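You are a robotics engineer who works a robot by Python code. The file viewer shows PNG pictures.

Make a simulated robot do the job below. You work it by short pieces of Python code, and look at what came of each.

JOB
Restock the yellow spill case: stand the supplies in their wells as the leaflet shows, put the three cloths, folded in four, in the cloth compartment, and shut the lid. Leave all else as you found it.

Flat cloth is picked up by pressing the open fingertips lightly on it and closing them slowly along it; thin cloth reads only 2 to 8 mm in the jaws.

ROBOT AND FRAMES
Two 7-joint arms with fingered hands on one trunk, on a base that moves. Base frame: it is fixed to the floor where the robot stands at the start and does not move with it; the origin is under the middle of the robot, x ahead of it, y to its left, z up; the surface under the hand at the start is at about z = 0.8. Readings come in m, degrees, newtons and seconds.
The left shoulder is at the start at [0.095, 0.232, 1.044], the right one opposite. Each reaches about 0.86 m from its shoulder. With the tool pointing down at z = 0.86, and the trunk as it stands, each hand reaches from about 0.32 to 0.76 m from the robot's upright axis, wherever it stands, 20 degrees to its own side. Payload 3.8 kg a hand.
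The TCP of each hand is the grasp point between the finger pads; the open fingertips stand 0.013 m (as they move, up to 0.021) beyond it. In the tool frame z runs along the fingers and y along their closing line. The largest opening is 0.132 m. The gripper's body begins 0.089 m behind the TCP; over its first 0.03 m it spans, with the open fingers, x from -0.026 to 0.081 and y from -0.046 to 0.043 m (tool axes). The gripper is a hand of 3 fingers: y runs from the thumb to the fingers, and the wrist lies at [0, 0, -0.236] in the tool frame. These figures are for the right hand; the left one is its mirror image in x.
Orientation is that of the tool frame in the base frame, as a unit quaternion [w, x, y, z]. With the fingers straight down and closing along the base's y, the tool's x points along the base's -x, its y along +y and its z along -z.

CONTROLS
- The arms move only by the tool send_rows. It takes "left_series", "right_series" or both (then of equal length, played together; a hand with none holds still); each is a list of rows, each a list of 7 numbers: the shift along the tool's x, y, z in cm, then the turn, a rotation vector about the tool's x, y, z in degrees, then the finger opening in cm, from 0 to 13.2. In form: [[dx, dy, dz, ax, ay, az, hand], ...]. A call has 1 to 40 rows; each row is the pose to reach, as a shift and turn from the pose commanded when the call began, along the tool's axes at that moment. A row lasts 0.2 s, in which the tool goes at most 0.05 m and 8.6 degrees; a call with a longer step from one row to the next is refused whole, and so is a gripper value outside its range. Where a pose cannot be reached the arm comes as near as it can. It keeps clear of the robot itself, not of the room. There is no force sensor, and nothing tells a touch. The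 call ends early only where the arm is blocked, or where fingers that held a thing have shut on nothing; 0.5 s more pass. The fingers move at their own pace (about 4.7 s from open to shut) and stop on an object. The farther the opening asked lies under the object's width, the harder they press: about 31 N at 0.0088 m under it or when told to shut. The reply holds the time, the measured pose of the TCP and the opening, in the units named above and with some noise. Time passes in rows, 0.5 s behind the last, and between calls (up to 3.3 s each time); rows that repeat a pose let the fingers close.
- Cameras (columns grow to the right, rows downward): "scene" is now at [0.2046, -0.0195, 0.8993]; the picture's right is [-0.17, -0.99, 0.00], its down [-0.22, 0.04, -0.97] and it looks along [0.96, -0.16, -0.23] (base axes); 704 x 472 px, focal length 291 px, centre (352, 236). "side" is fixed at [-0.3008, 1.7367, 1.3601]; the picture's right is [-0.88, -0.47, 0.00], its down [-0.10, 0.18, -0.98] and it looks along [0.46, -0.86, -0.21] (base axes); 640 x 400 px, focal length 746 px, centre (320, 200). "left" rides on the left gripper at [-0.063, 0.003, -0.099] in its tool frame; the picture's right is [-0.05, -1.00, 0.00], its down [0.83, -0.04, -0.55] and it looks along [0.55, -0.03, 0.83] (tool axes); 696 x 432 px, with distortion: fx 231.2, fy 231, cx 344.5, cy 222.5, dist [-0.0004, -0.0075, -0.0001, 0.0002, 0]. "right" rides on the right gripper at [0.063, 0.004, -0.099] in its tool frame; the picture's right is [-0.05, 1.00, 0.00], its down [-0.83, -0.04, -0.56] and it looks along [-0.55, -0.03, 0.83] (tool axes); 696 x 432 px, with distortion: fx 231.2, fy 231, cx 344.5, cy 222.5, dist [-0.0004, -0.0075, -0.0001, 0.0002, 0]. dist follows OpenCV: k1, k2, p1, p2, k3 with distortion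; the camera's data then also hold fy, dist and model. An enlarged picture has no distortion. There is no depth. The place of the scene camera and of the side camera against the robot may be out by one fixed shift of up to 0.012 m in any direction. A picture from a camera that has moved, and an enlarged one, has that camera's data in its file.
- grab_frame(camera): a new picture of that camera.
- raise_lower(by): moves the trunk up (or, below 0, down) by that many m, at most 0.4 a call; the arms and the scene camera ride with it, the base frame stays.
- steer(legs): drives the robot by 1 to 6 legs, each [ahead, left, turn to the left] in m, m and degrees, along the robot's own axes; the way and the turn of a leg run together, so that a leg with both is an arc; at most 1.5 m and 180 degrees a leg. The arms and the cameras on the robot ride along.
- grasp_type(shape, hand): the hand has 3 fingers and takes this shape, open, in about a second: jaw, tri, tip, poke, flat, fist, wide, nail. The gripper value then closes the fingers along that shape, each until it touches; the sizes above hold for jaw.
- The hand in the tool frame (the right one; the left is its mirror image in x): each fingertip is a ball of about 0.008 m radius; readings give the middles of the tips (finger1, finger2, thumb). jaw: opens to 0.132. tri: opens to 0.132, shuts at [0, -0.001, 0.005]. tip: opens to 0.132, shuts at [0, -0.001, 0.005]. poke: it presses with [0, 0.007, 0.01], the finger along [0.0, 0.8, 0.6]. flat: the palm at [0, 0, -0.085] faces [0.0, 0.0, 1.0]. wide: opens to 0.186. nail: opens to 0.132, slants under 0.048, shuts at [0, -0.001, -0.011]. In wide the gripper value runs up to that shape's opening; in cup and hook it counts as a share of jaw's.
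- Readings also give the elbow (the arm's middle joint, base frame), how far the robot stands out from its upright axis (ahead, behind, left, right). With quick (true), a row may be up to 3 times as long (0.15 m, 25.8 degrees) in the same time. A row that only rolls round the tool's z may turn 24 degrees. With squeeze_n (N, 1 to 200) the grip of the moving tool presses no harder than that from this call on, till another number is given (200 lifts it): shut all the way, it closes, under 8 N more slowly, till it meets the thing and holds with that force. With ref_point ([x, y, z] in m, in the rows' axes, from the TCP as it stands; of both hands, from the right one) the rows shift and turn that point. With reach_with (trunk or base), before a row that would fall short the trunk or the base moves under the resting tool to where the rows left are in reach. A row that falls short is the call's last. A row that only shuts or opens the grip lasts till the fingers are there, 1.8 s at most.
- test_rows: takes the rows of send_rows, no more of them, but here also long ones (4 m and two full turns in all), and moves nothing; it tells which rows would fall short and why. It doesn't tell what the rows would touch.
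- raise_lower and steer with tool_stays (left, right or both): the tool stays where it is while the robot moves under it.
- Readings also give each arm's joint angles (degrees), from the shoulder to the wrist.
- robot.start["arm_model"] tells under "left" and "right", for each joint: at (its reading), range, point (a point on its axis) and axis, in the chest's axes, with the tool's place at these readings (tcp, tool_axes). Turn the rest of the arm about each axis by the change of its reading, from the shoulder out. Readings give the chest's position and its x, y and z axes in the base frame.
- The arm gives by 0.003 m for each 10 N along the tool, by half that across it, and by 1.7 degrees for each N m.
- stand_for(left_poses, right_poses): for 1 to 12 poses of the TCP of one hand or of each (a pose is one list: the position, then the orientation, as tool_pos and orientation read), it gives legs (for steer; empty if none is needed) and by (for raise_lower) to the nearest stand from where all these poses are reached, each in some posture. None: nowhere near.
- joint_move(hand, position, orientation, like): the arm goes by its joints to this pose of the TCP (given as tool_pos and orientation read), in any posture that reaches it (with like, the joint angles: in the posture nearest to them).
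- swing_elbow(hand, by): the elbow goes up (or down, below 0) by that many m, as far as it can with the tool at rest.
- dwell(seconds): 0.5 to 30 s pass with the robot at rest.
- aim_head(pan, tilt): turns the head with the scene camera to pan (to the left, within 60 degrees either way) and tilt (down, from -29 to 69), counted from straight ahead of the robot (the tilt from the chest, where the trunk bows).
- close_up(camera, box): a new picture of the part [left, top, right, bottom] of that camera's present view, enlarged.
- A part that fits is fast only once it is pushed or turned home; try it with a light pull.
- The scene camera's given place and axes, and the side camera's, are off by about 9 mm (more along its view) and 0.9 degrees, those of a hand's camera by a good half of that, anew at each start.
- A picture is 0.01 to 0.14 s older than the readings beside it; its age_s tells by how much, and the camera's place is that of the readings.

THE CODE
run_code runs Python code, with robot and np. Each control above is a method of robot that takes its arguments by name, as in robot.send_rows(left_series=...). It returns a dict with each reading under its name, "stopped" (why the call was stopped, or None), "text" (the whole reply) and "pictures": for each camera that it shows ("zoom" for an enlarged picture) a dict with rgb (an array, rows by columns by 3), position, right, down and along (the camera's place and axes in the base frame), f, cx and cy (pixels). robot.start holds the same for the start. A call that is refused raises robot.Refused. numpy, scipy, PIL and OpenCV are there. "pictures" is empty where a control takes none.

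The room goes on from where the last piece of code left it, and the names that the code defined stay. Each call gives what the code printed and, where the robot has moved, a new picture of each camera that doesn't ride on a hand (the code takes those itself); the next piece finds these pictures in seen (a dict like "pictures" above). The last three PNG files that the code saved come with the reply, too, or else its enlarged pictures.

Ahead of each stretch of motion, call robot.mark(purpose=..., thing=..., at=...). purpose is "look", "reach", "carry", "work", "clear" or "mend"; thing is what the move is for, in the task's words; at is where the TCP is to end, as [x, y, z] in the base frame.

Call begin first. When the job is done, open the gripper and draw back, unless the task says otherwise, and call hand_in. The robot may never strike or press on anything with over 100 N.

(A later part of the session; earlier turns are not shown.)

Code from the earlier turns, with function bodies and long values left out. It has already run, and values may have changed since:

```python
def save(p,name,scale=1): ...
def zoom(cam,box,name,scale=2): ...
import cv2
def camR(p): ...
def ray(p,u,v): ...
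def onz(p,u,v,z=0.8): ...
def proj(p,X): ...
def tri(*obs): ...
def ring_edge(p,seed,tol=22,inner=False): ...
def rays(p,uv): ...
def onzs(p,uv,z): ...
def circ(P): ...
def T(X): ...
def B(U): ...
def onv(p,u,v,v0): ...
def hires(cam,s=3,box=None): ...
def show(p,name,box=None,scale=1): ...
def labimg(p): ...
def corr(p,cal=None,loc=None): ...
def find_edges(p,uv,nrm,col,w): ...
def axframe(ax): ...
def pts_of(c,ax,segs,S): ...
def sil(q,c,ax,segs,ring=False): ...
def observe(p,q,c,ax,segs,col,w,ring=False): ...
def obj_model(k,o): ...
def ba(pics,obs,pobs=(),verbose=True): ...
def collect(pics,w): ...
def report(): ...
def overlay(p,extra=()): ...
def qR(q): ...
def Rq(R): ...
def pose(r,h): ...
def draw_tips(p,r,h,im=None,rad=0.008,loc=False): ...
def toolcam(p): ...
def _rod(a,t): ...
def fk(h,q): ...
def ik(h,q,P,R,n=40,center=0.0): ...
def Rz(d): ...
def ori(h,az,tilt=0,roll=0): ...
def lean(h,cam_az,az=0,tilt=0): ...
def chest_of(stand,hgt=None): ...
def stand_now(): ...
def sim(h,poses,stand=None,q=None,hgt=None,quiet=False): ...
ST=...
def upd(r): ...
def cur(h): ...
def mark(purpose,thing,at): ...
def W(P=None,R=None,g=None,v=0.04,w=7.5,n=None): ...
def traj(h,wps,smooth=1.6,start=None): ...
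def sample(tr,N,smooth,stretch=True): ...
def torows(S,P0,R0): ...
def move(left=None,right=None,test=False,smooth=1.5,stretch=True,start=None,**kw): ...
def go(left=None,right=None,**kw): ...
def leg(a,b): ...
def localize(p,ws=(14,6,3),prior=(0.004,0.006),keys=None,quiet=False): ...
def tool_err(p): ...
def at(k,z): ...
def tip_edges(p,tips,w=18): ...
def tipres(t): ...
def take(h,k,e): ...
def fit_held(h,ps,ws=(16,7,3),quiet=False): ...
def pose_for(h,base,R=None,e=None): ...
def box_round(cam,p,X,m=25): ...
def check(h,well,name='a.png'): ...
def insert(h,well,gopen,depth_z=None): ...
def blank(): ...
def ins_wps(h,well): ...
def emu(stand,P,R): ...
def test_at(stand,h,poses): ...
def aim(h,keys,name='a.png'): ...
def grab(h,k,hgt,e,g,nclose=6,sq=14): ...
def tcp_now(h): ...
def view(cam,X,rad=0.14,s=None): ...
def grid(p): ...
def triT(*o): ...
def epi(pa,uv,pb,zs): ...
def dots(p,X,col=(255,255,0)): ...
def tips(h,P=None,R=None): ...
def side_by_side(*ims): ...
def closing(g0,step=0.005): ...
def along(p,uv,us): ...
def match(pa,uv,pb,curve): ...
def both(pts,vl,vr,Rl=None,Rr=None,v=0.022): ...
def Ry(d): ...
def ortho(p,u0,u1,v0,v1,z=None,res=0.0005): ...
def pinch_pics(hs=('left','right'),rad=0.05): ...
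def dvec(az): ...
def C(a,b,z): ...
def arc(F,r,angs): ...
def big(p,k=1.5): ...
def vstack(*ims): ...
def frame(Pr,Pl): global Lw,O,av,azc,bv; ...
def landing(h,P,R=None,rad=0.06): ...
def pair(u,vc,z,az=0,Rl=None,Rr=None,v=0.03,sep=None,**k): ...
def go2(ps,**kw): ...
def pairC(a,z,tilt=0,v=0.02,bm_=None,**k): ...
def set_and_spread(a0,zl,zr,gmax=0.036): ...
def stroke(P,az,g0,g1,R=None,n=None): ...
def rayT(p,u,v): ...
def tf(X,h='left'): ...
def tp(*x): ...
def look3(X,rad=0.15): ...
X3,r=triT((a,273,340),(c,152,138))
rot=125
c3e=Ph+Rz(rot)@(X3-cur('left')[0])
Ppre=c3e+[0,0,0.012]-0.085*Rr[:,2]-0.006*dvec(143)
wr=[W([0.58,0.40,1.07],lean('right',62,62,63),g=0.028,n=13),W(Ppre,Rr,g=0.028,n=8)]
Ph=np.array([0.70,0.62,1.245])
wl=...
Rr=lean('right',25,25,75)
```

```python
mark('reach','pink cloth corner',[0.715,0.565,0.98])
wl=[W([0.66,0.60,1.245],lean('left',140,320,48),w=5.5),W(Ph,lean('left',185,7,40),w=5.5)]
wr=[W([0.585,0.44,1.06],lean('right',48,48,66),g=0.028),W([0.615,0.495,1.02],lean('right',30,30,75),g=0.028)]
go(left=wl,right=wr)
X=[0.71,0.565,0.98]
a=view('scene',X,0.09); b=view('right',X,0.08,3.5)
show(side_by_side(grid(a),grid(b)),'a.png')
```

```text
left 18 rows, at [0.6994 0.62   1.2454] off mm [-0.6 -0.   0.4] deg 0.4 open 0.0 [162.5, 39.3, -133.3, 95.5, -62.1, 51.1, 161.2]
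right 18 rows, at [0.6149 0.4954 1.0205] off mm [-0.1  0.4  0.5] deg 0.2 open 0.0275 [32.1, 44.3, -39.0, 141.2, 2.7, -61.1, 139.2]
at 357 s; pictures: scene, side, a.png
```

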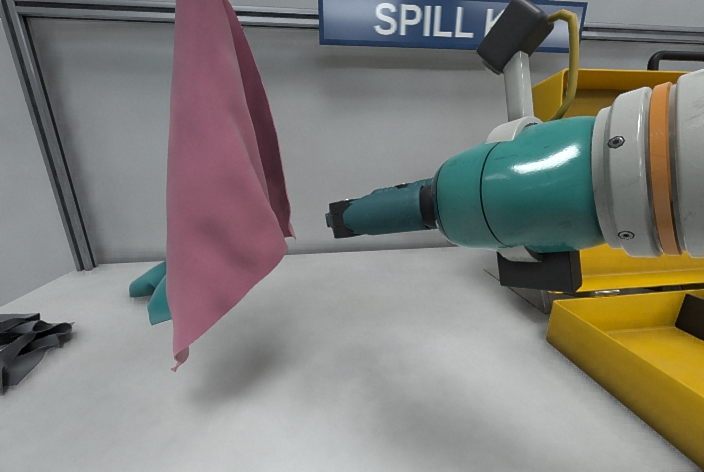

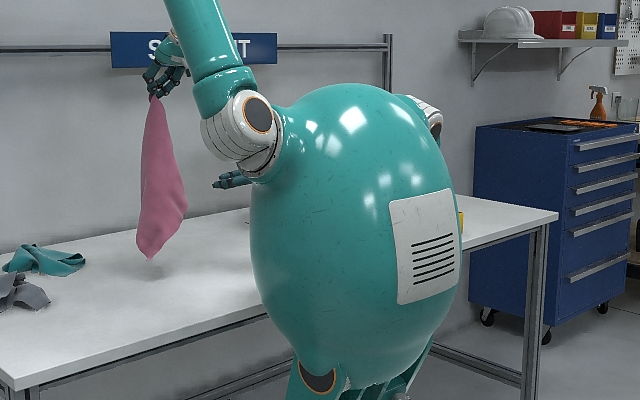

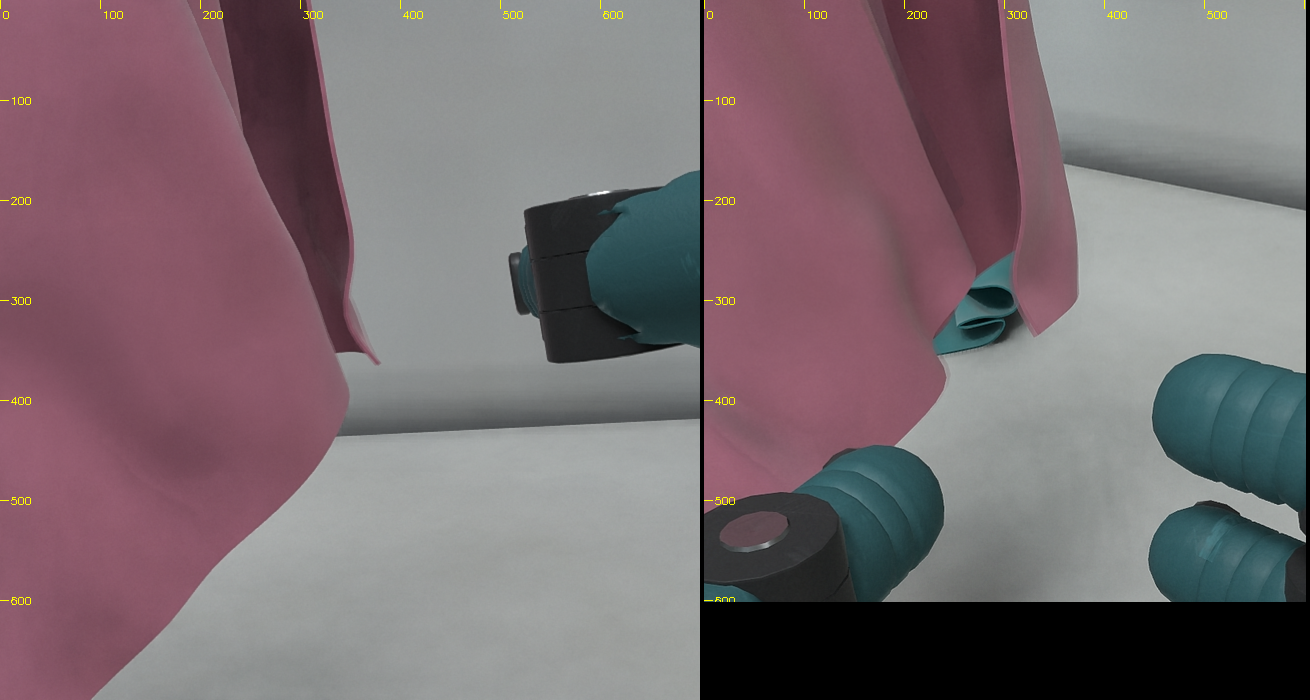

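```python
X=[0.70,0.56,0.99]
a=view('scene',X,0.05); b=view('right',X,0.06,4.5)
show(side_by_side(grid(a),grid(b)),'a.png')
```

```text
at 359 s; pictures: a.png
```

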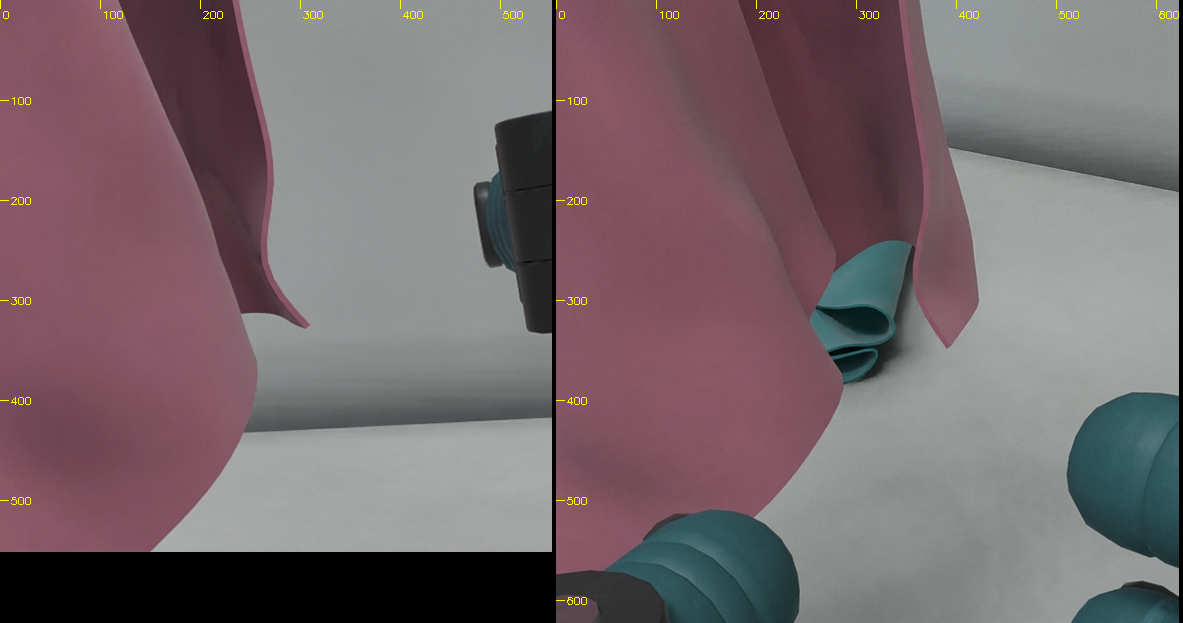

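```python
X3,r=triT((a,308,326),(b,392,347)); print(X3.round(4),np.round(r,4),tf(X3,'right').round(4))
for uv in [(360,275),(370,200),(358,80)]:
    X,r=match(b,uv,a,[(308,326),(275,290),(264,255),(271,180),(258,100),(235,0)]); print('edge',X.round(4),np.round(r,4),tf(X,'right').round(4))
X,r=match(b,(422,303),a,[(305,326),(280,317),(262,313),(242,313)]); print('hem',X.round(4),np.round(r,4),tf(X,'right').round(4))
X,r=triT((a,257,375),(b,287,380)); print('c1 bulge',X.round(4),np.round(r,4),tf(X,'right').round(4))
print(ST['right_fingertips'])
```

```text
[0.7197 0.5549 0.9732] [0.0015 0.0015] [-0.0148  0.0012  0.1286]
edge [0.723  0.5628 0.9849] [0. 0.] [-0.0018 -0.004   0.1323]
edge [0.7278 0.5621 0.999 ] [0.0001 0.0001] [ 0.0128 -0.001   0.1323]
edge [0.7285 0.5637 1.0218] [0.0003 0.0003] [ 0.0352 -0.002   0.1278]
hem [0.743  0.559  0.9681] [0.0001 0.0001] [-0.014   0.0093  0.1514]
c1 bulge [0.6967 0.5652 0.9736] [0.0013 0.0013] [-0.0183 -0.0192  0.1143]
[[0.0122, 0.0218, 0.0044], [-0.0116, 0.0217, 0.0056], [-0.0009, -0.0227, 0.0041]]
at 359 s; pictures: none, as the robot has not moved
```

```python
Pr,Rr0=cur('right'); Pg=Pr+Rr0@np.array([0.002,0.003,0.144]); Rr=lean('right',37,37,77)
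b0=b; a0=a
mark('reach','pink cloth corner',Pg)
go(right=[W(Pg-0.042*Rr[:,2],Rr,g=0.024,v=0.018)])
a=view('scene',Pg,0.05); b=view('right',Pg,0.05,4)
show(side_by_side(grid(a),grid(b)),'a.png')
```

```text
right 8 rows, at [0.7047 0.5378 0.994 ] off mm [ 0.1 -0.5 -0.9] deg 0.3 open 0.0241 [41.2, 40.5, -42.5, 118.0, 9.5, -40.6, 134.5]
at 361 s; pictures: scene, side, a.png
```

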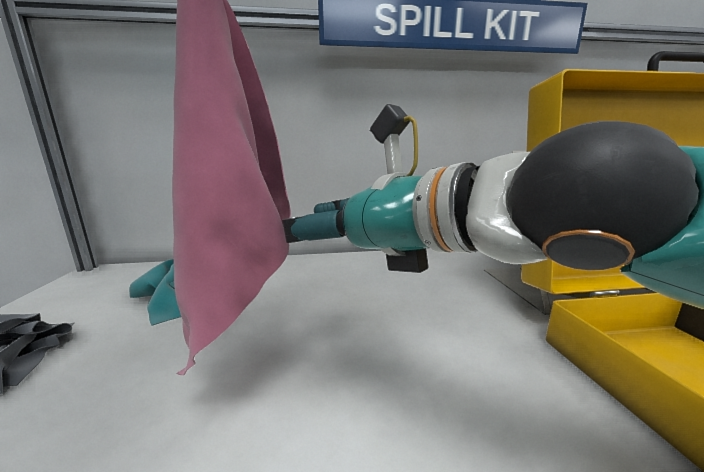

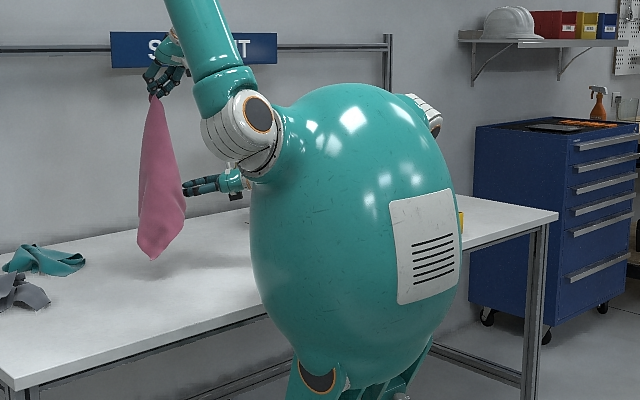

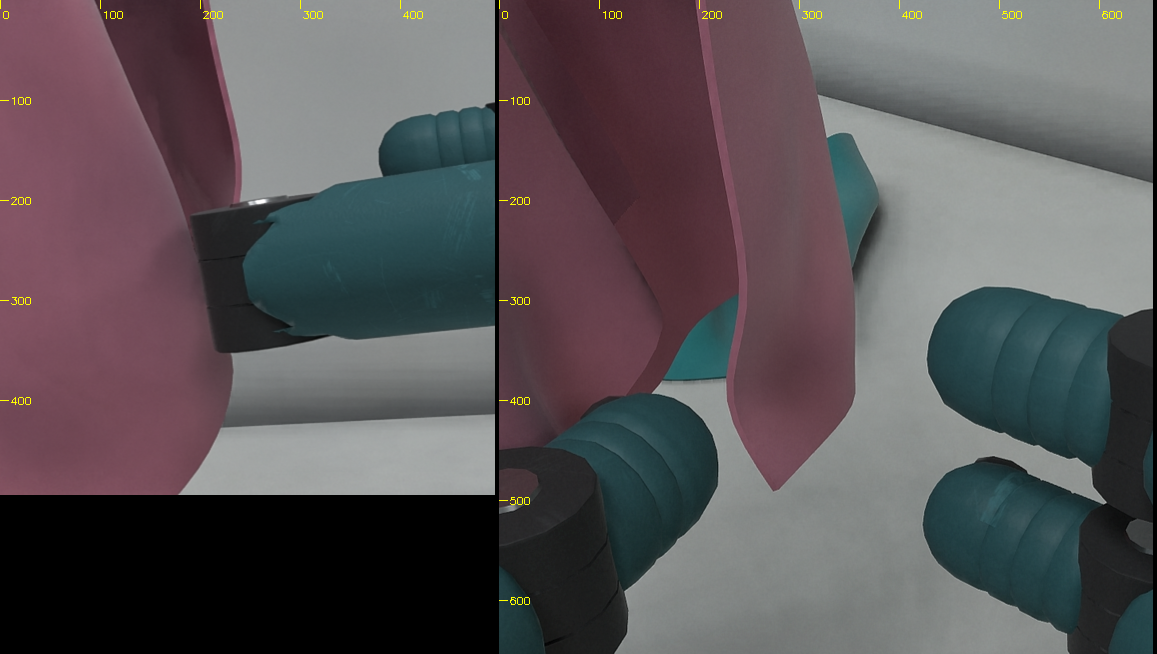

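```python
for o in [((b0,392,347),(b,276,491)),((b0,392,347),(b,276,491),(a0,308,326))]:
    X,r=triT(*o); print(X.round(4),np.round(r,4),tf(X,'right').round(4))
X,r=triT((b0,360,275),(b,231,390)); print('edge',np.round(r,4),tf(X,'right').round(4))
X,r=triT((b0,422,303),(b,355,400)); print('hem',np.round(r,4),tf(X,'right').round(4))
for uv in [(243,280),(222,140)]:
    o,d=rayT(b,*uv); ol,dl=tf(o,'right'),cur('right')[1].T@d; print((ol+dl*(0.028-ol[2])/dl[2]).round(4))
print(proj(b,B(tips('right'))).round(),ST['right_fingertips'])
```

```text
[0.7082 0.5489 0.9813] [0.0017 0.0017] [-0.0102 -0.0067  0.0121]
[0.7141 0.5541 0.9755] [0.0028 0.0017 0.0017] [-0.0141 -0.0072  0.0211]
edge [0.0015 0.0015] [ 0.0044 -0.0114  0.013 ]
hem [0.0012 0.0012] [-0.0123  0.0042  0.0416]
[ 0.0143 -0.011   0.028 ]
[ 0.0321 -0.0117  0.028 ]
[[507. 353.]
 [495. 521.]
 [157. 471.]] [[0.0123, 0.0203, 0.0054], [-0.0115, 0.0201, 0.0064], [-0.0001, -0.0212, 0.0041]]
at 361 s; pictures: none, as the robot has not moved
```

```python
Pr,Rr0=cur('right')
def tpr(*x): return Pr+Rr0@np.array(x)
b1=b
go(right=[W(tpr(0.001,-0.006,0.008),Rr0,v=0.006),W(tpr(0.002,-0.006,0.02),Rr0,v=0.007),W(tpr(0.002,-0.004,0.036),Rr0,v=0.007)],smooth=0.6)
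b=view('right',cur('right')[0],0.045,4); c=view('side',cur('right')[0],0.05)
show(side_by_side(grid(b),grid(c)),'a.png')
```

```text
right 7 rows, at [0.7306 0.5624 0.9891] off mm [0.  0.1 1.4] deg 0.2 open 0.0241 [45.3, 36.1, -44.3, 111.0, 8.8, -39.3, 134.3]
at 363 s; pictures: scene, side, a.png
```

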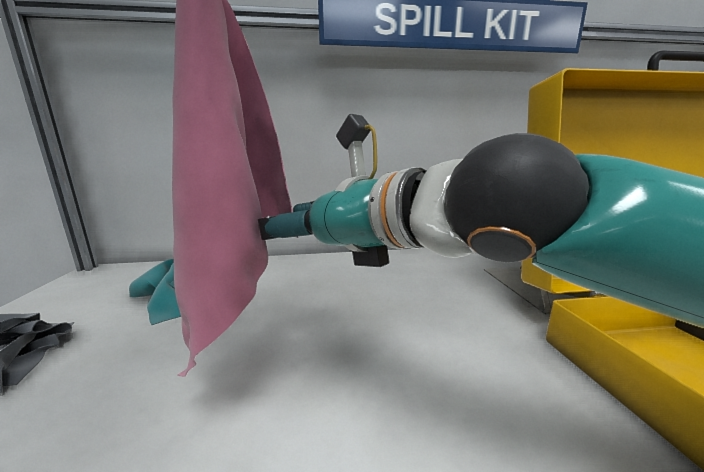

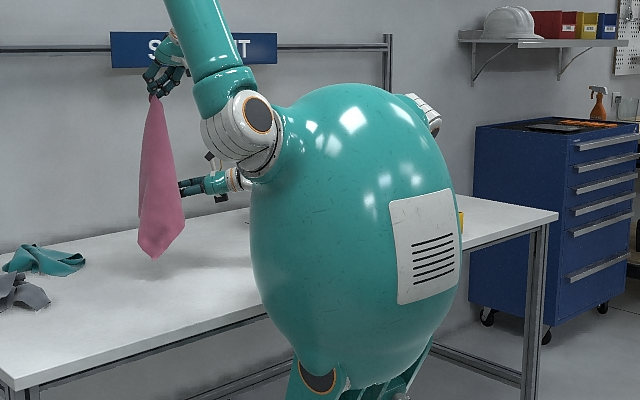

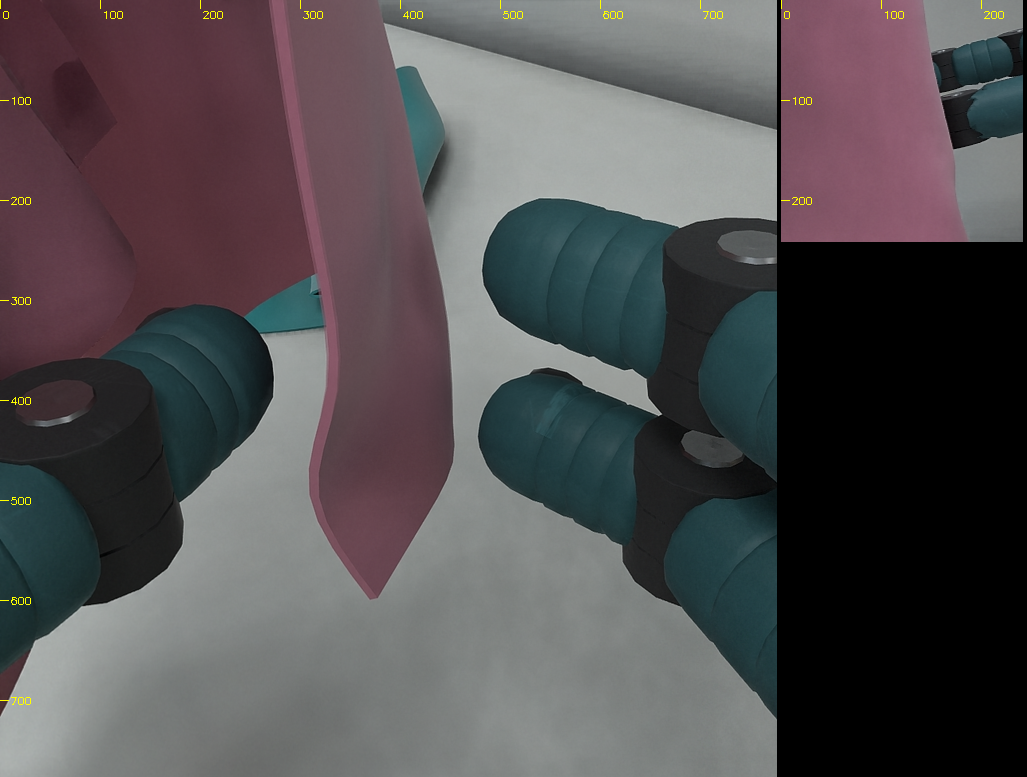

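```python
for o in [((b1,276,491),(b,374,599)),((b1,231,390),(b,314,480)),((b1,355,400),(b,452,465))]:
    X,r=triT(*o); print(np.round(r,4),tf(X,'right').round(4))
```

```text
[0.0009 0.0009] [-0.0153 -0.0035 -0.0186]
[0.0007 0.0007] [-0.0013 -0.0086 -0.0152]
[0. 0.] [-0.0121  0.0073  0.0006]
at 363 s; pictures: none, as the robot has not moved
```

```python
go(right=[W(g=0.0,n=1),W(g=0.0,n=2)],squeeze_n=25); print(ST['right_fingertips'])
b=view('right',cur('right')[0],0.045,3)
SEP=0.255
wl=[W([0.68,0.65,1.235],lean('left',145,335,43),w=6),W([0.62,0.66,1.20],lean('left',105,292,50),w=6),W([0.545,0.66,1.135],lean('left',80,270,55),w=6)]
wr=[W([0.69,0.52,1.04],lean('right',55,55,58),w=6),W([0.62,0.44,1.115],lean('right',75,70,32),w=6),W([0.545,0.405,1.135],lean('right',90,80,12),w=6)]
for w_ in wl+wr:
    if isinstance(w_,dict): w_['n']=8
def PR_(w): return (np.array(w['P']),w['R']) if isinstance(w,dict) else (np.array(w[0]),w[1])
print(type(wl[0]))
sim('left',[PR_(w) for w in wl]); sim('right',[PR_(w) for w in wr])
move(left=wl,right=wr,test=True)
show(b,'a.png')
```

```text
right 5 rows, at [0.7304 0.5621 0.989 ] off mm [-0.2 -0.4 -0.1] deg 0.0 open 0.0 [45.3, 36.1, -44.3, 111.0, 8.8, -39.4, 134.3]
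[[0.0121, 0.0024, 0.005], [-0.0112, 0.0021, 0.0062], [-0.0007, -0.0048, 0.0041]]
<class 'dict'>
[0.68  0.65  1.235] err 0.000/0.000 [126.  70. -86. 110. -87.  62. 128.] elbow [0.39 0.98 1.38]
[0.62 0.66 1.2 ] err 0.000/0.000 [100.  83. -67. 113. -55.  50.  66.] elbow [0.36 1.05 1.3 ]
[0.545 0.66  1.135] err 0.000/0.000 [ 81.  86. -59. 119. -38.  51.  29.] elbow [0.34 1.07 1.25]
[0.69 0.52 1.04] err 0.000/0.000 [ 61.  56. -45. 114.  67. -46. 103.] elbow [0.42 0.11 1.1 ]
[0.62  0.44  1.115] err 0.000/0.000 [ 82.  68. -46. 111. 105. -76.  78.] elbow [0.42 0.09 1.22]
[0.545 0.405 1.135] err 0.000/0.000 [100.  72. -59. 115. 115. -91.  70.] elbow [0.41 0.1  1.29]
26 rows: every row is in reach
at 366 s; pictures: scene, side, a.png
```

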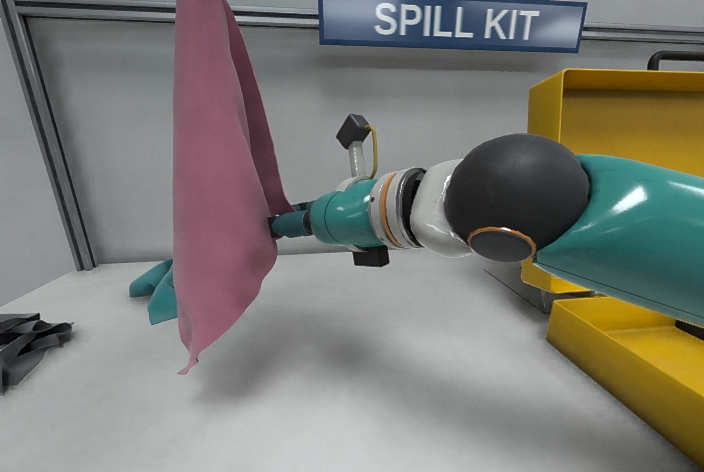

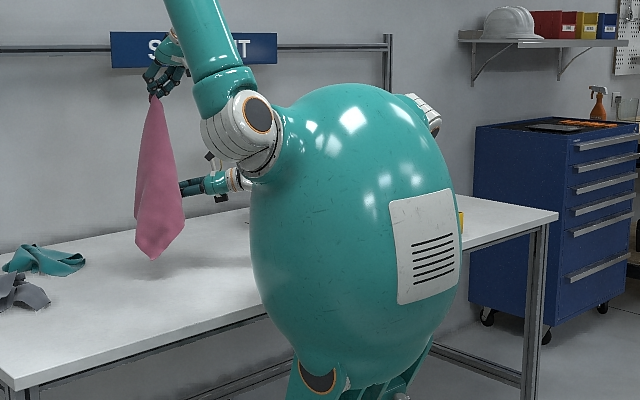

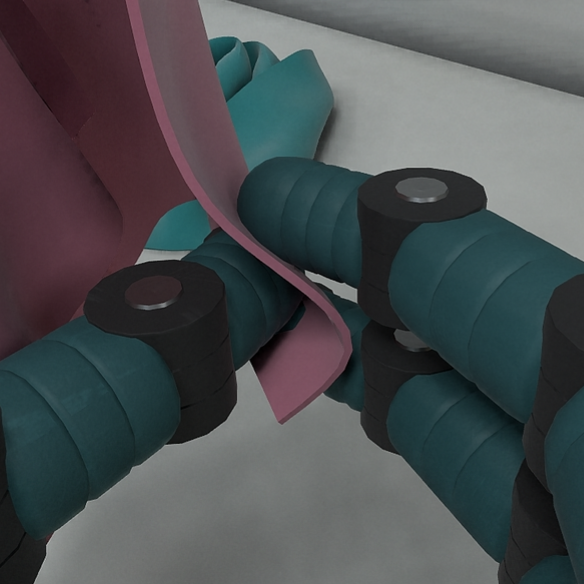

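```python
mark('work','pink cloth',[0.545,0.405,1.135])
go(left=wl,right=wr)
a=view('scene',[0.545,0.53,1.0],0.2)
show(side_by_side(pinch_pics()),'a.png')
```

```text
left 26 rows, at [0.5458 0.6607 1.1349] off mm [ 0.8  0.7 -0.1] deg 0.4 open 0.0 [104.6, 88.9, -88.6, 119.5, -26.4, 45.9, 17.3]
right 26 rows, at [0.5453 0.4057 1.1342] off mm [ 0.3  0.7 -0.8] deg 0.3 open 0.0 [98.4, 71.4, -57.3, 115.4, 114.4, -91.8, 70.9]
at 373 s; pictures: scene, side, a.png
```

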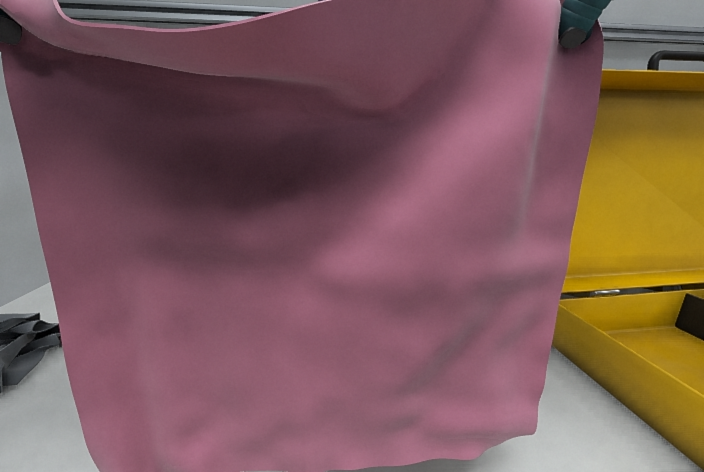

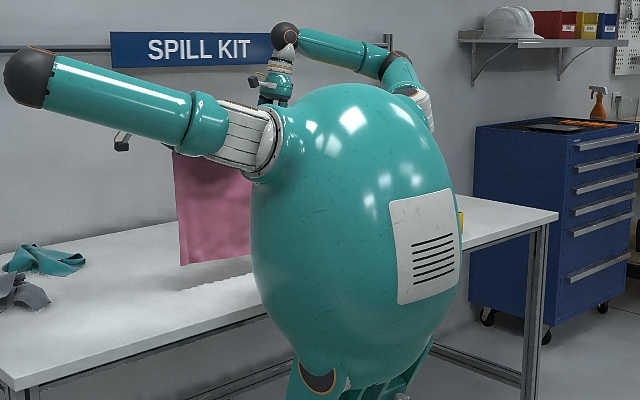

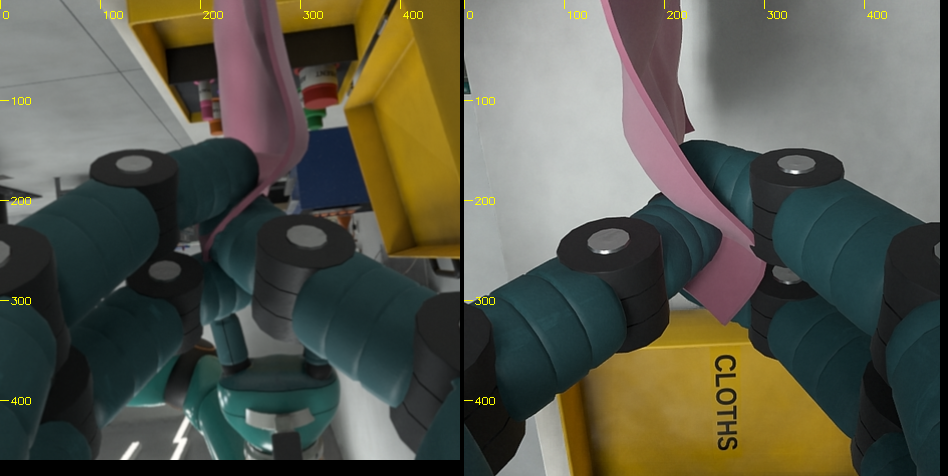

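```python
SEP=0.260; vc=0.533
def pr(u,z,lc,rt,v=0.02,**k):
    return pair(u,vc,z,0,lean('left',lc,270,55),lean('right',90,0 if rt>=0 else 180,abs(rt)),v=v,**k)
mark('work','pink cloth',[0.74,0.403,0.915])
ps=[pr(0.525,1.105,80,3,v=0.015),pr(0.535,1.083,80,0,v=0.012),pr(0.60,1.045,78,0),pr(0.74,0.915,70,0,v=0.022)]
go2(ps)
upd(robot.aim_head(pan=0,tilt=30))
a=corr(hires('scene',2.5,[100,120,600,440])); show(grid(a),'a.png')
show(ortho(a,0.48,0.80,0.34,0.74),'b.png')
```

```text
left 19 rows, at [0.7384 0.6627 0.9144] off mm [-1.6 -0.3 -0.6] deg 0.4 open 0.0 [79.4, 50.0, -85.0, 60.0, -24.5, 58.0, -22.9]
right 19 rows, at [0.739  0.4032 0.9147] off mm [-1.   0.2 -0.3] deg 0.3 open 0.0 [88.6, 40.4, -75.9, 65.7, 90.5, -84.5, 43.4]
at 379 s; pictures: scene, side, a.png, b.png
```

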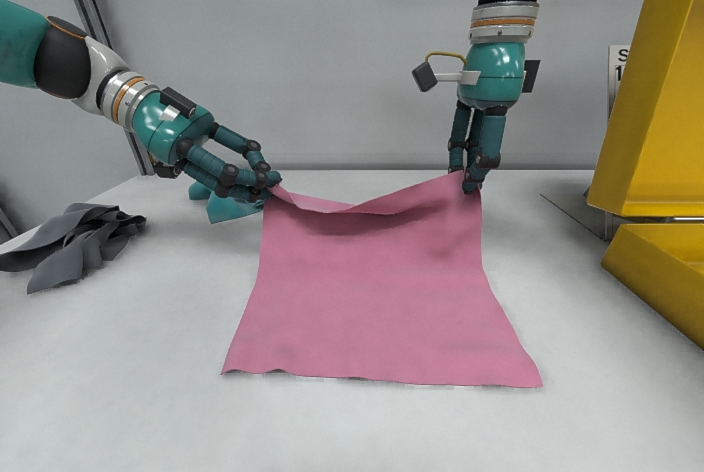

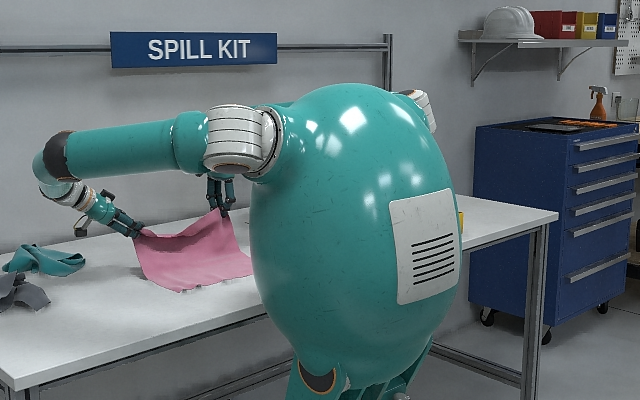

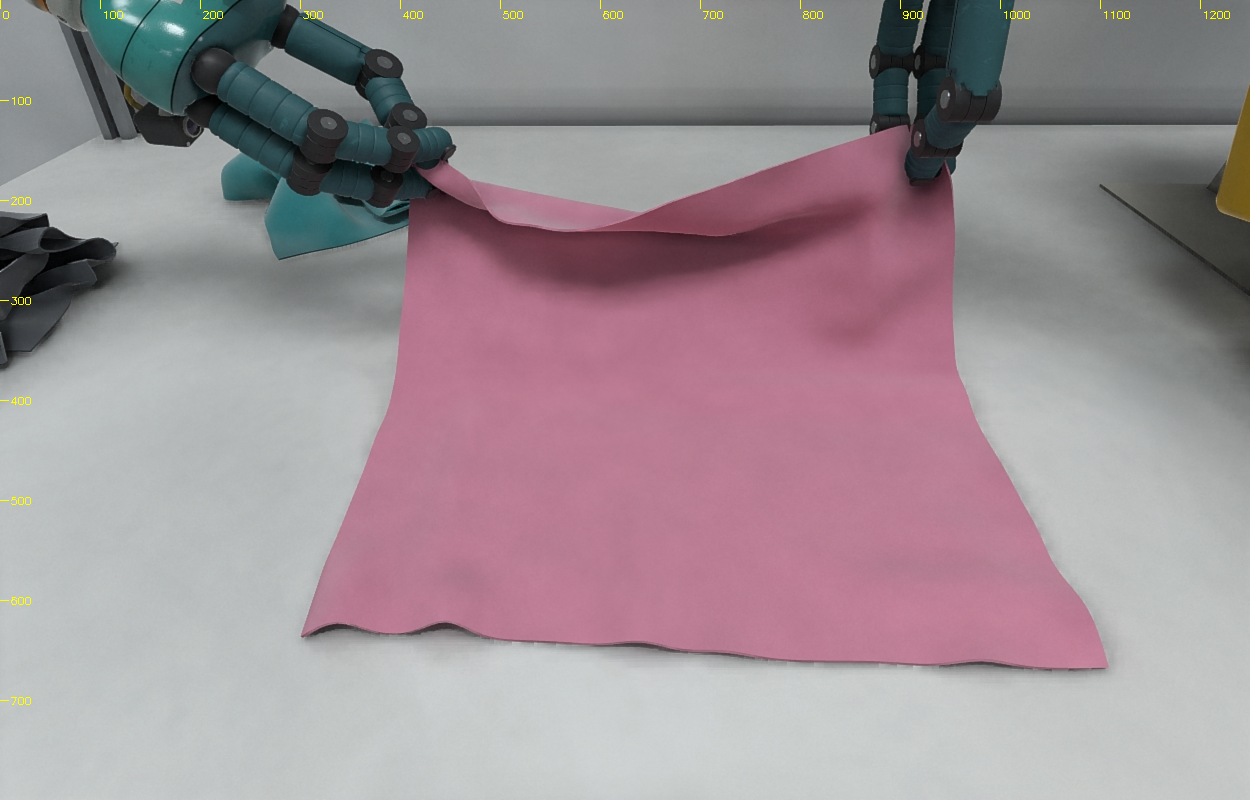

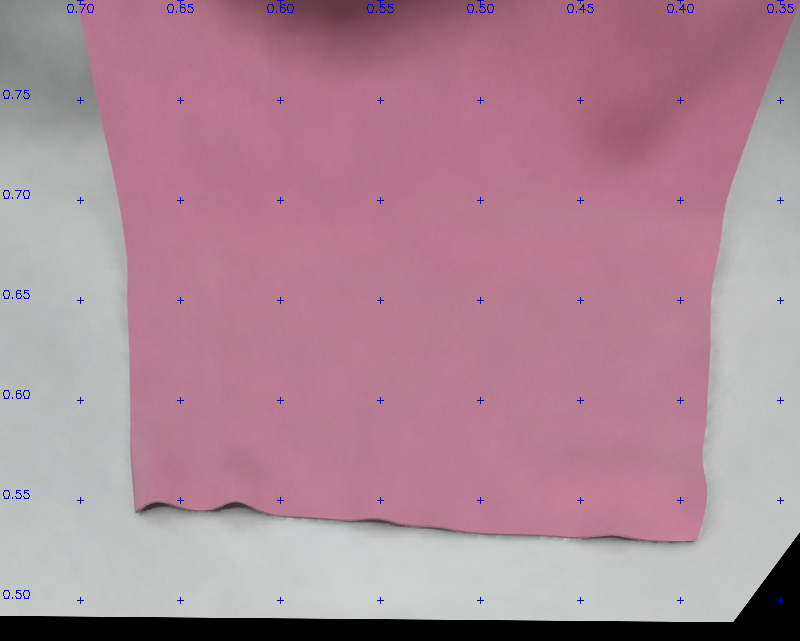

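```python
SEP=0.265; vc=0.532
def pr2(u,z,lc,lt,rt,v=0.02,du=0.0,**k):
    return (W([u+du,vc+SEP/2,z],lean('left',lc,270,lt),v=v,**k),W([u-du,vc-SEP/2,z],lean('right',90,0,rt),v=v,**k))
mark('work','pink cloth',[0.562,0.40,0.836])
ps=[pr2(0.69,0.927,50,54,8,du=0.002,n=4),pr2(0.632,0.912,25,52,20,du=0.002,n=4),pr2(0.588,0.875,8,50,32,du=0.002,n=4),pr2(0.566,0.839,0,48,40,du=0.002,n=4)]
go2(ps)
a=corr(hires('scene',2.5,[140,160,620,440])); show(grid(a),'a.png')
l=view('left',cur('left')[0],0.06,2.5); r=view('right',cur('right')[0],0.06,2.5)
show(side_by_side(grid(l),grid(r)),'b.png')
```

```text
left 18 rows, at [0.5688 0.6639 0.8382] off mm [ 0.8 -0.6 -0.8] deg 0.2 open 0.0 [64.3, 67.1, -82.2, 104.8, -53.6, 32.7, -71.9]
right 18 rows, at [0.5642 0.3994 0.8391] off mm [ 0.2 -0.1  0.1] deg 0.3 open 0.0 [66.6, 56.2, -89.9, 135.9, 17.1, -85.0, 104.9]
at 383 s; pictures: scene, side, a.png, b.png
```

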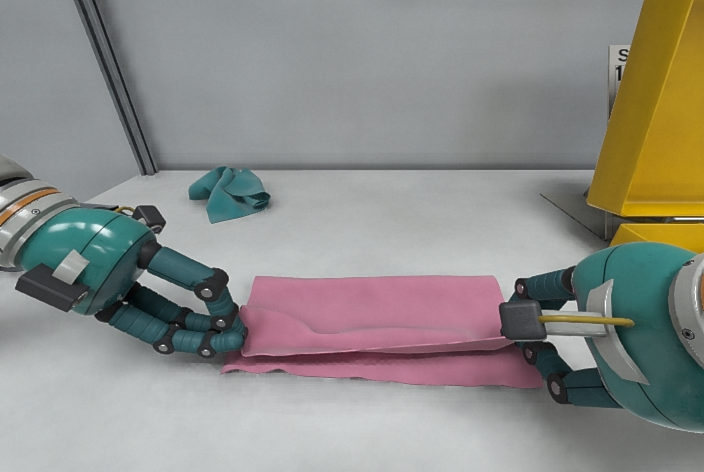

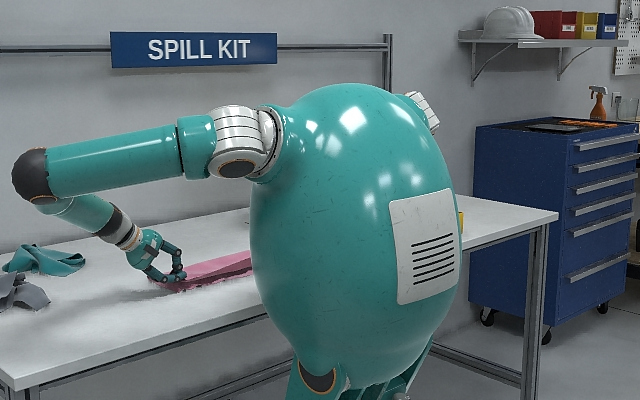

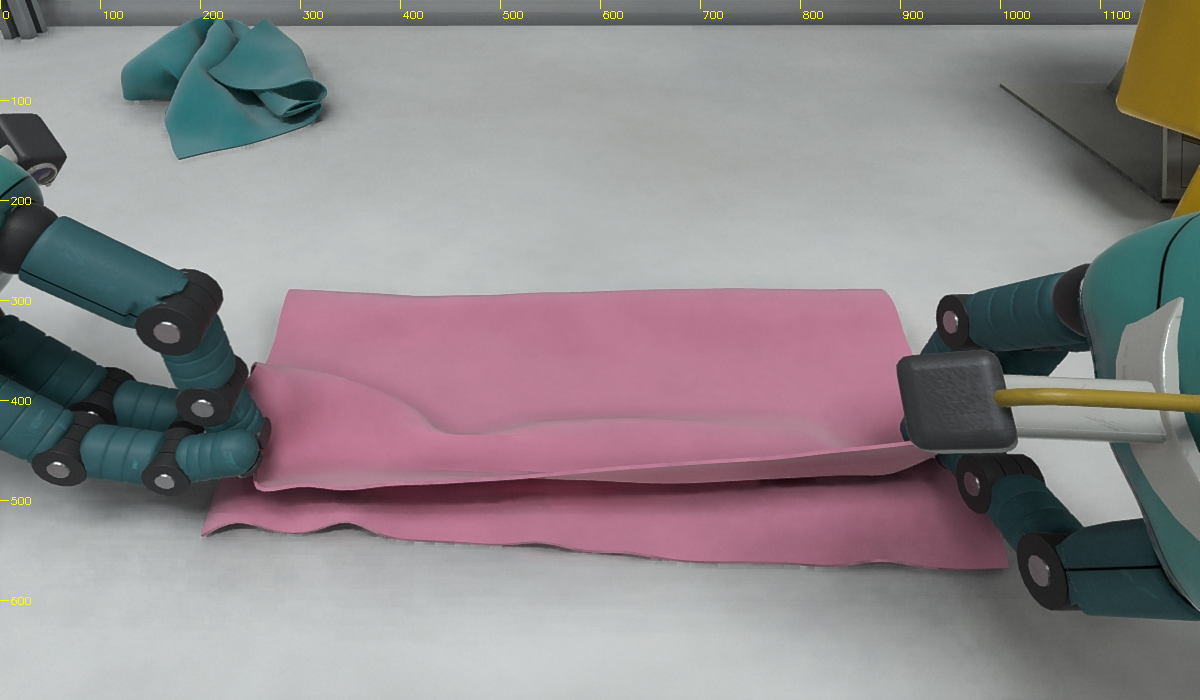

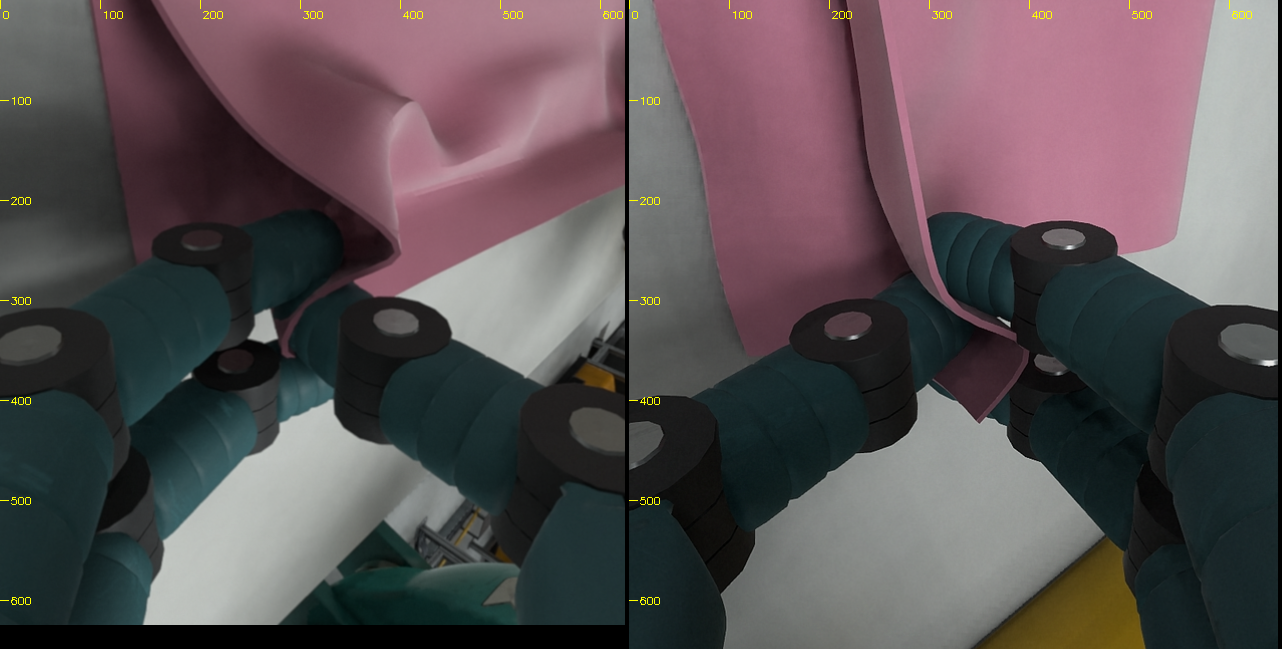

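```python
for nm,uv,z in [('foldL',(289,291),0.813),('foldM',(580,293),0.813),('foldR',(885,290),0.813),('hemL',(203,535),0.806),('hemM',(600,552),0.806),('hemR',(1007,568),0.806),('edgeM',(560,477),0.825),('edgeL',(300,490),0.832)]:
    print(nm,T(onz(a,*uv,z)).round(4))
pr_=corr(hires('right',2,[120,0,560,330])); show(ortho(pr_,0.50,0.72,0.36,0.60,z=0.807),'a.png')
```

```text
foldL [0.6762 0.6771 0.813 ]
foldM [0.6727 0.529  0.813 ]
foldR [0.6731 0.3743 0.813 ]
hemL [0.5456 0.6728 0.806 ]
hemM [0.5377 0.5306 0.806 ]
hemR [0.5305 0.3916 0.806 ]
edgeM [0.5541 0.5442 0.825 ]
edgeL [0.5444 0.6333 0.832 ]
at 383 s; pictures: a.png
```

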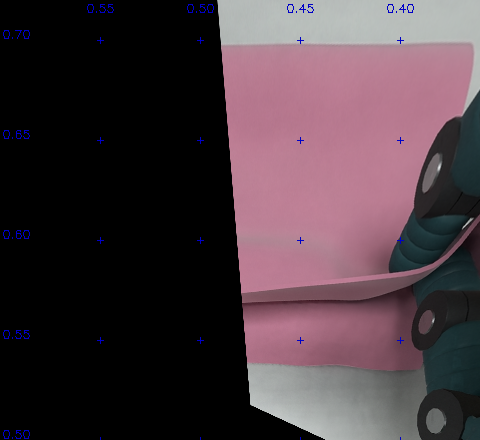

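```python
Pl=cur('left')[0]; Rl=lean('left',0,270,48); Rr=lean('right',90,0,47)
mark('clear','pink cloth',[0.52,0.39,0.90])
wl=[W([0.567,0.664,0.836],Rl,n=2),W(g=0.022,n=2)]
wr=[W([0.555,0.399,0.835],Rr,n=2),W(g=0.022,n=2)]
go(left=wl,right=wr,smooth=0.5)
wl=[W([0.567,0.688,0.842],Rl,g=0.024,n=3),W([0.58,0.71,0.90],lean('left',0,270,38),g=0.04,n=4)]
wr=[W([0.531,0.392,0.843],Rr,g=0.024,n=3),W([0.52,0.38,0.90],lean('right',105,20,28),g=0.04,n=4)]
go(left=wl,right=wr,smooth=0.8)
a=corr(hires('scene',2.5,[140,160,620,440])); show(grid(a),'a.png')
show(ortho(a,0.48,0.76,0.34,0.74,z=0.808),'b.png')
```

```text
left 5 rows, at [0.5668 0.6641 0.8365] off mm [-0.2  0.1  0.5] deg 0.1 open 0.0258 [64.0, 67.2, -82.3, 105.1, -53.8, 32.4, -72.0]
right 5 rows, at [0.5551 0.3992 0.8349] off mm [ 0.1  0.2 -0.1] deg 0.2 open 0.0248 [63.3, 53.8, -94.4, 137.1, 3.9, -90.6, 108.9]
8 rows: right hand would fall short: row 6, 7, 8 (row 6: the arm would meet the robot's body; short by 0.013 m and 5.0 degrees; another posture of the arm reaches the last pose; with reach_with the robot looks for a place from which the rows are in reach)
Traceback (most recent call last):
  File "code150", line 8, in <module>
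    go(left=wl,right=wr,smooth=0.8)
    ~~^^^^^^^^^^^^^^^^^^^^^^^^^^^^^
RuntimeError: out of reach, not moved
at 384 s; pictures: scene, side
```

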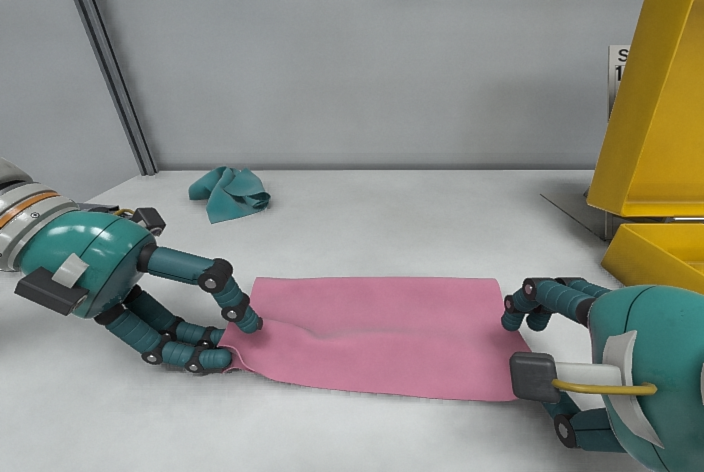

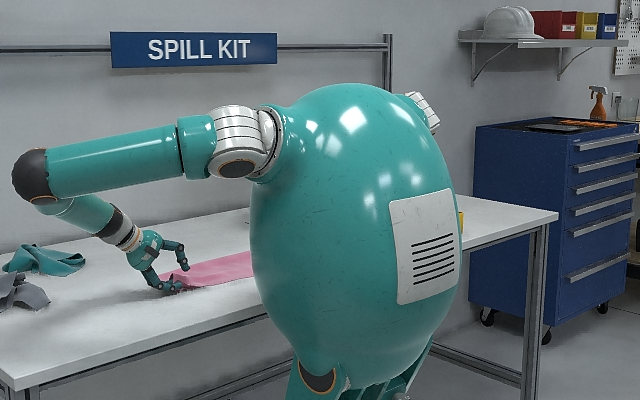

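```python
wl=[W([0.567,0.688,0.842],Rl,g=0.026,n=3),W([0.58,0.71,0.90],lean('left',0,270,38),g=0.04,n=4)]
wr=[W([0.552,0.37,0.838],lean('right',90,0,44),g=0.026,n=3),W([0.555,0.355,0.90],lean('right',105,20,28),g=0.04,n=4)]
go(left=wl,right=wr,smooth=0.8)
a=corr(hires('scene',2.5,[140,160,620,440])); show(grid(a),'a.png')
show(ortho(a,0.48,0.76,0.34,0.74,z=0.808),'b.png')
```

```text
left 8 rows, at [0.5801 0.7102 0.8999] off mm [ 0.1  0.2 -0.1] deg 0.3 open 0.0401 [77.9, 75.5, -86.4, 109.9, -59.1, 41.5, -59.5]
right 8 rows, at [0.5544 0.3547 0.9002] off mm [-0.6 -0.3  0.2] deg 0.4 open 0.0405 [82.0, 79.4, -91.8, 140.0, 47.2, -57.5, 79.1]
at 387 s; pictures: scene, side, a.png, b.png
```

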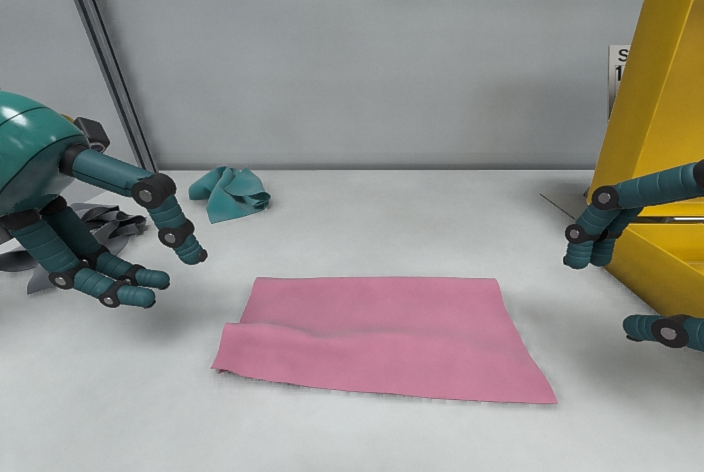

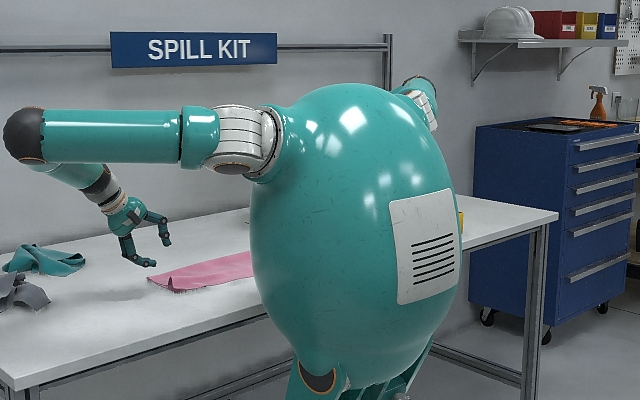

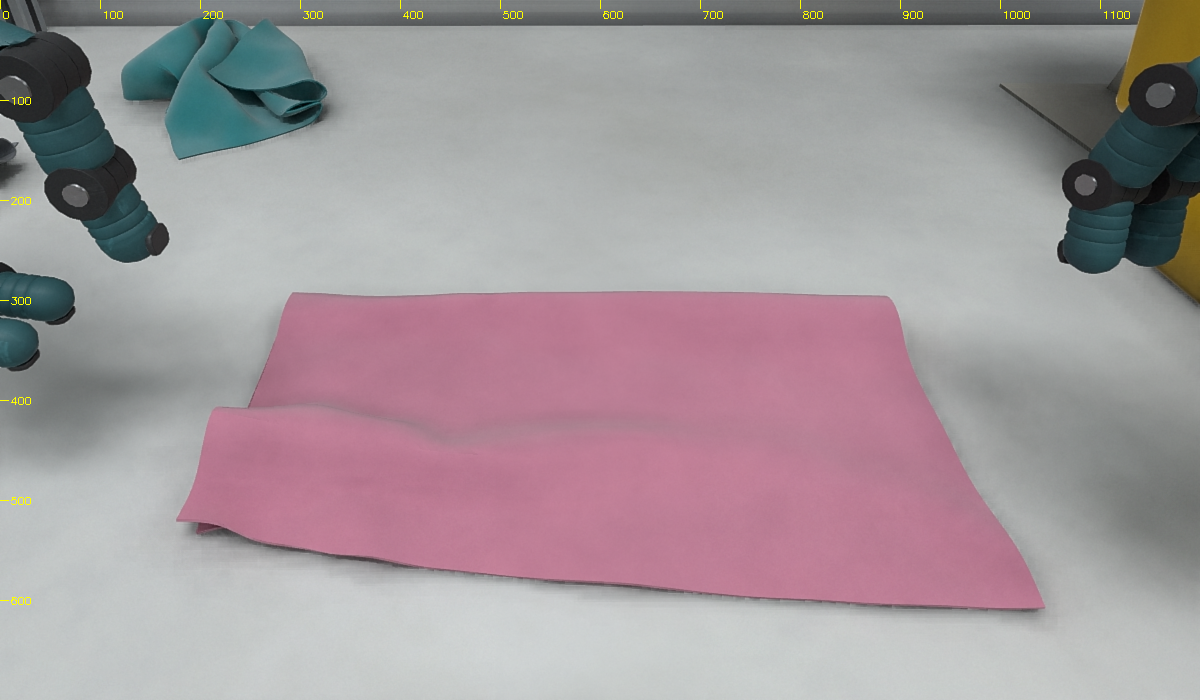

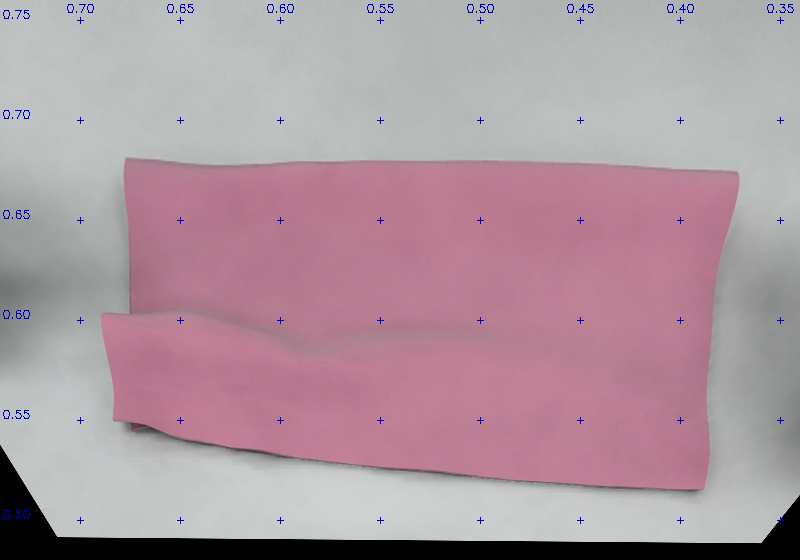

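```python
Rr=lean('right',182,0,0); Pm=np.array([0.612,0.531,0.815])
mark('reach','pink cloth',Pm)
wr=[W([0.585,0.45,0.91],lean('right',150,30,12),g=0.055),W([0.612,0.531,0.875],Rr,g=0.055)]
wl=[W([0.66,0.84,1.0],lean('left',20,0,12),g=0.032,v=0.02)]
go(left=wl,right=wr)
p=corr(hires('right',2,[60,40,640,400])); im=ortho(p,0.50,0.72,0.35,0.71,z=0.808)
for t in tips('right',Pm,Rr): cv2.circle(im,(int((0.71-t[1])/0.0005),int((0.72-t[0])/0.0005)),5,(255,255,0),-1)
show(im,'a.png')
```

```text
left 13 rows, at [0.6604 0.8395 1.0006] off mm [ 0.4 -0.5  0.6] deg 0.1 open 0.0326 [103.8, 77.4, -95.0, 105.8, -84.5, 68.9, -21.1]
right 13 rows, at [0.6114 0.5315 0.874 ] off mm [-0.6  0.5 -1. ] deg 0.3 open 0.0551 [98.3, 34.0, -94.5, 91.0, 94.9, -69.5, -16.5]
at 390 s; pictures: scene, side, a.png
```

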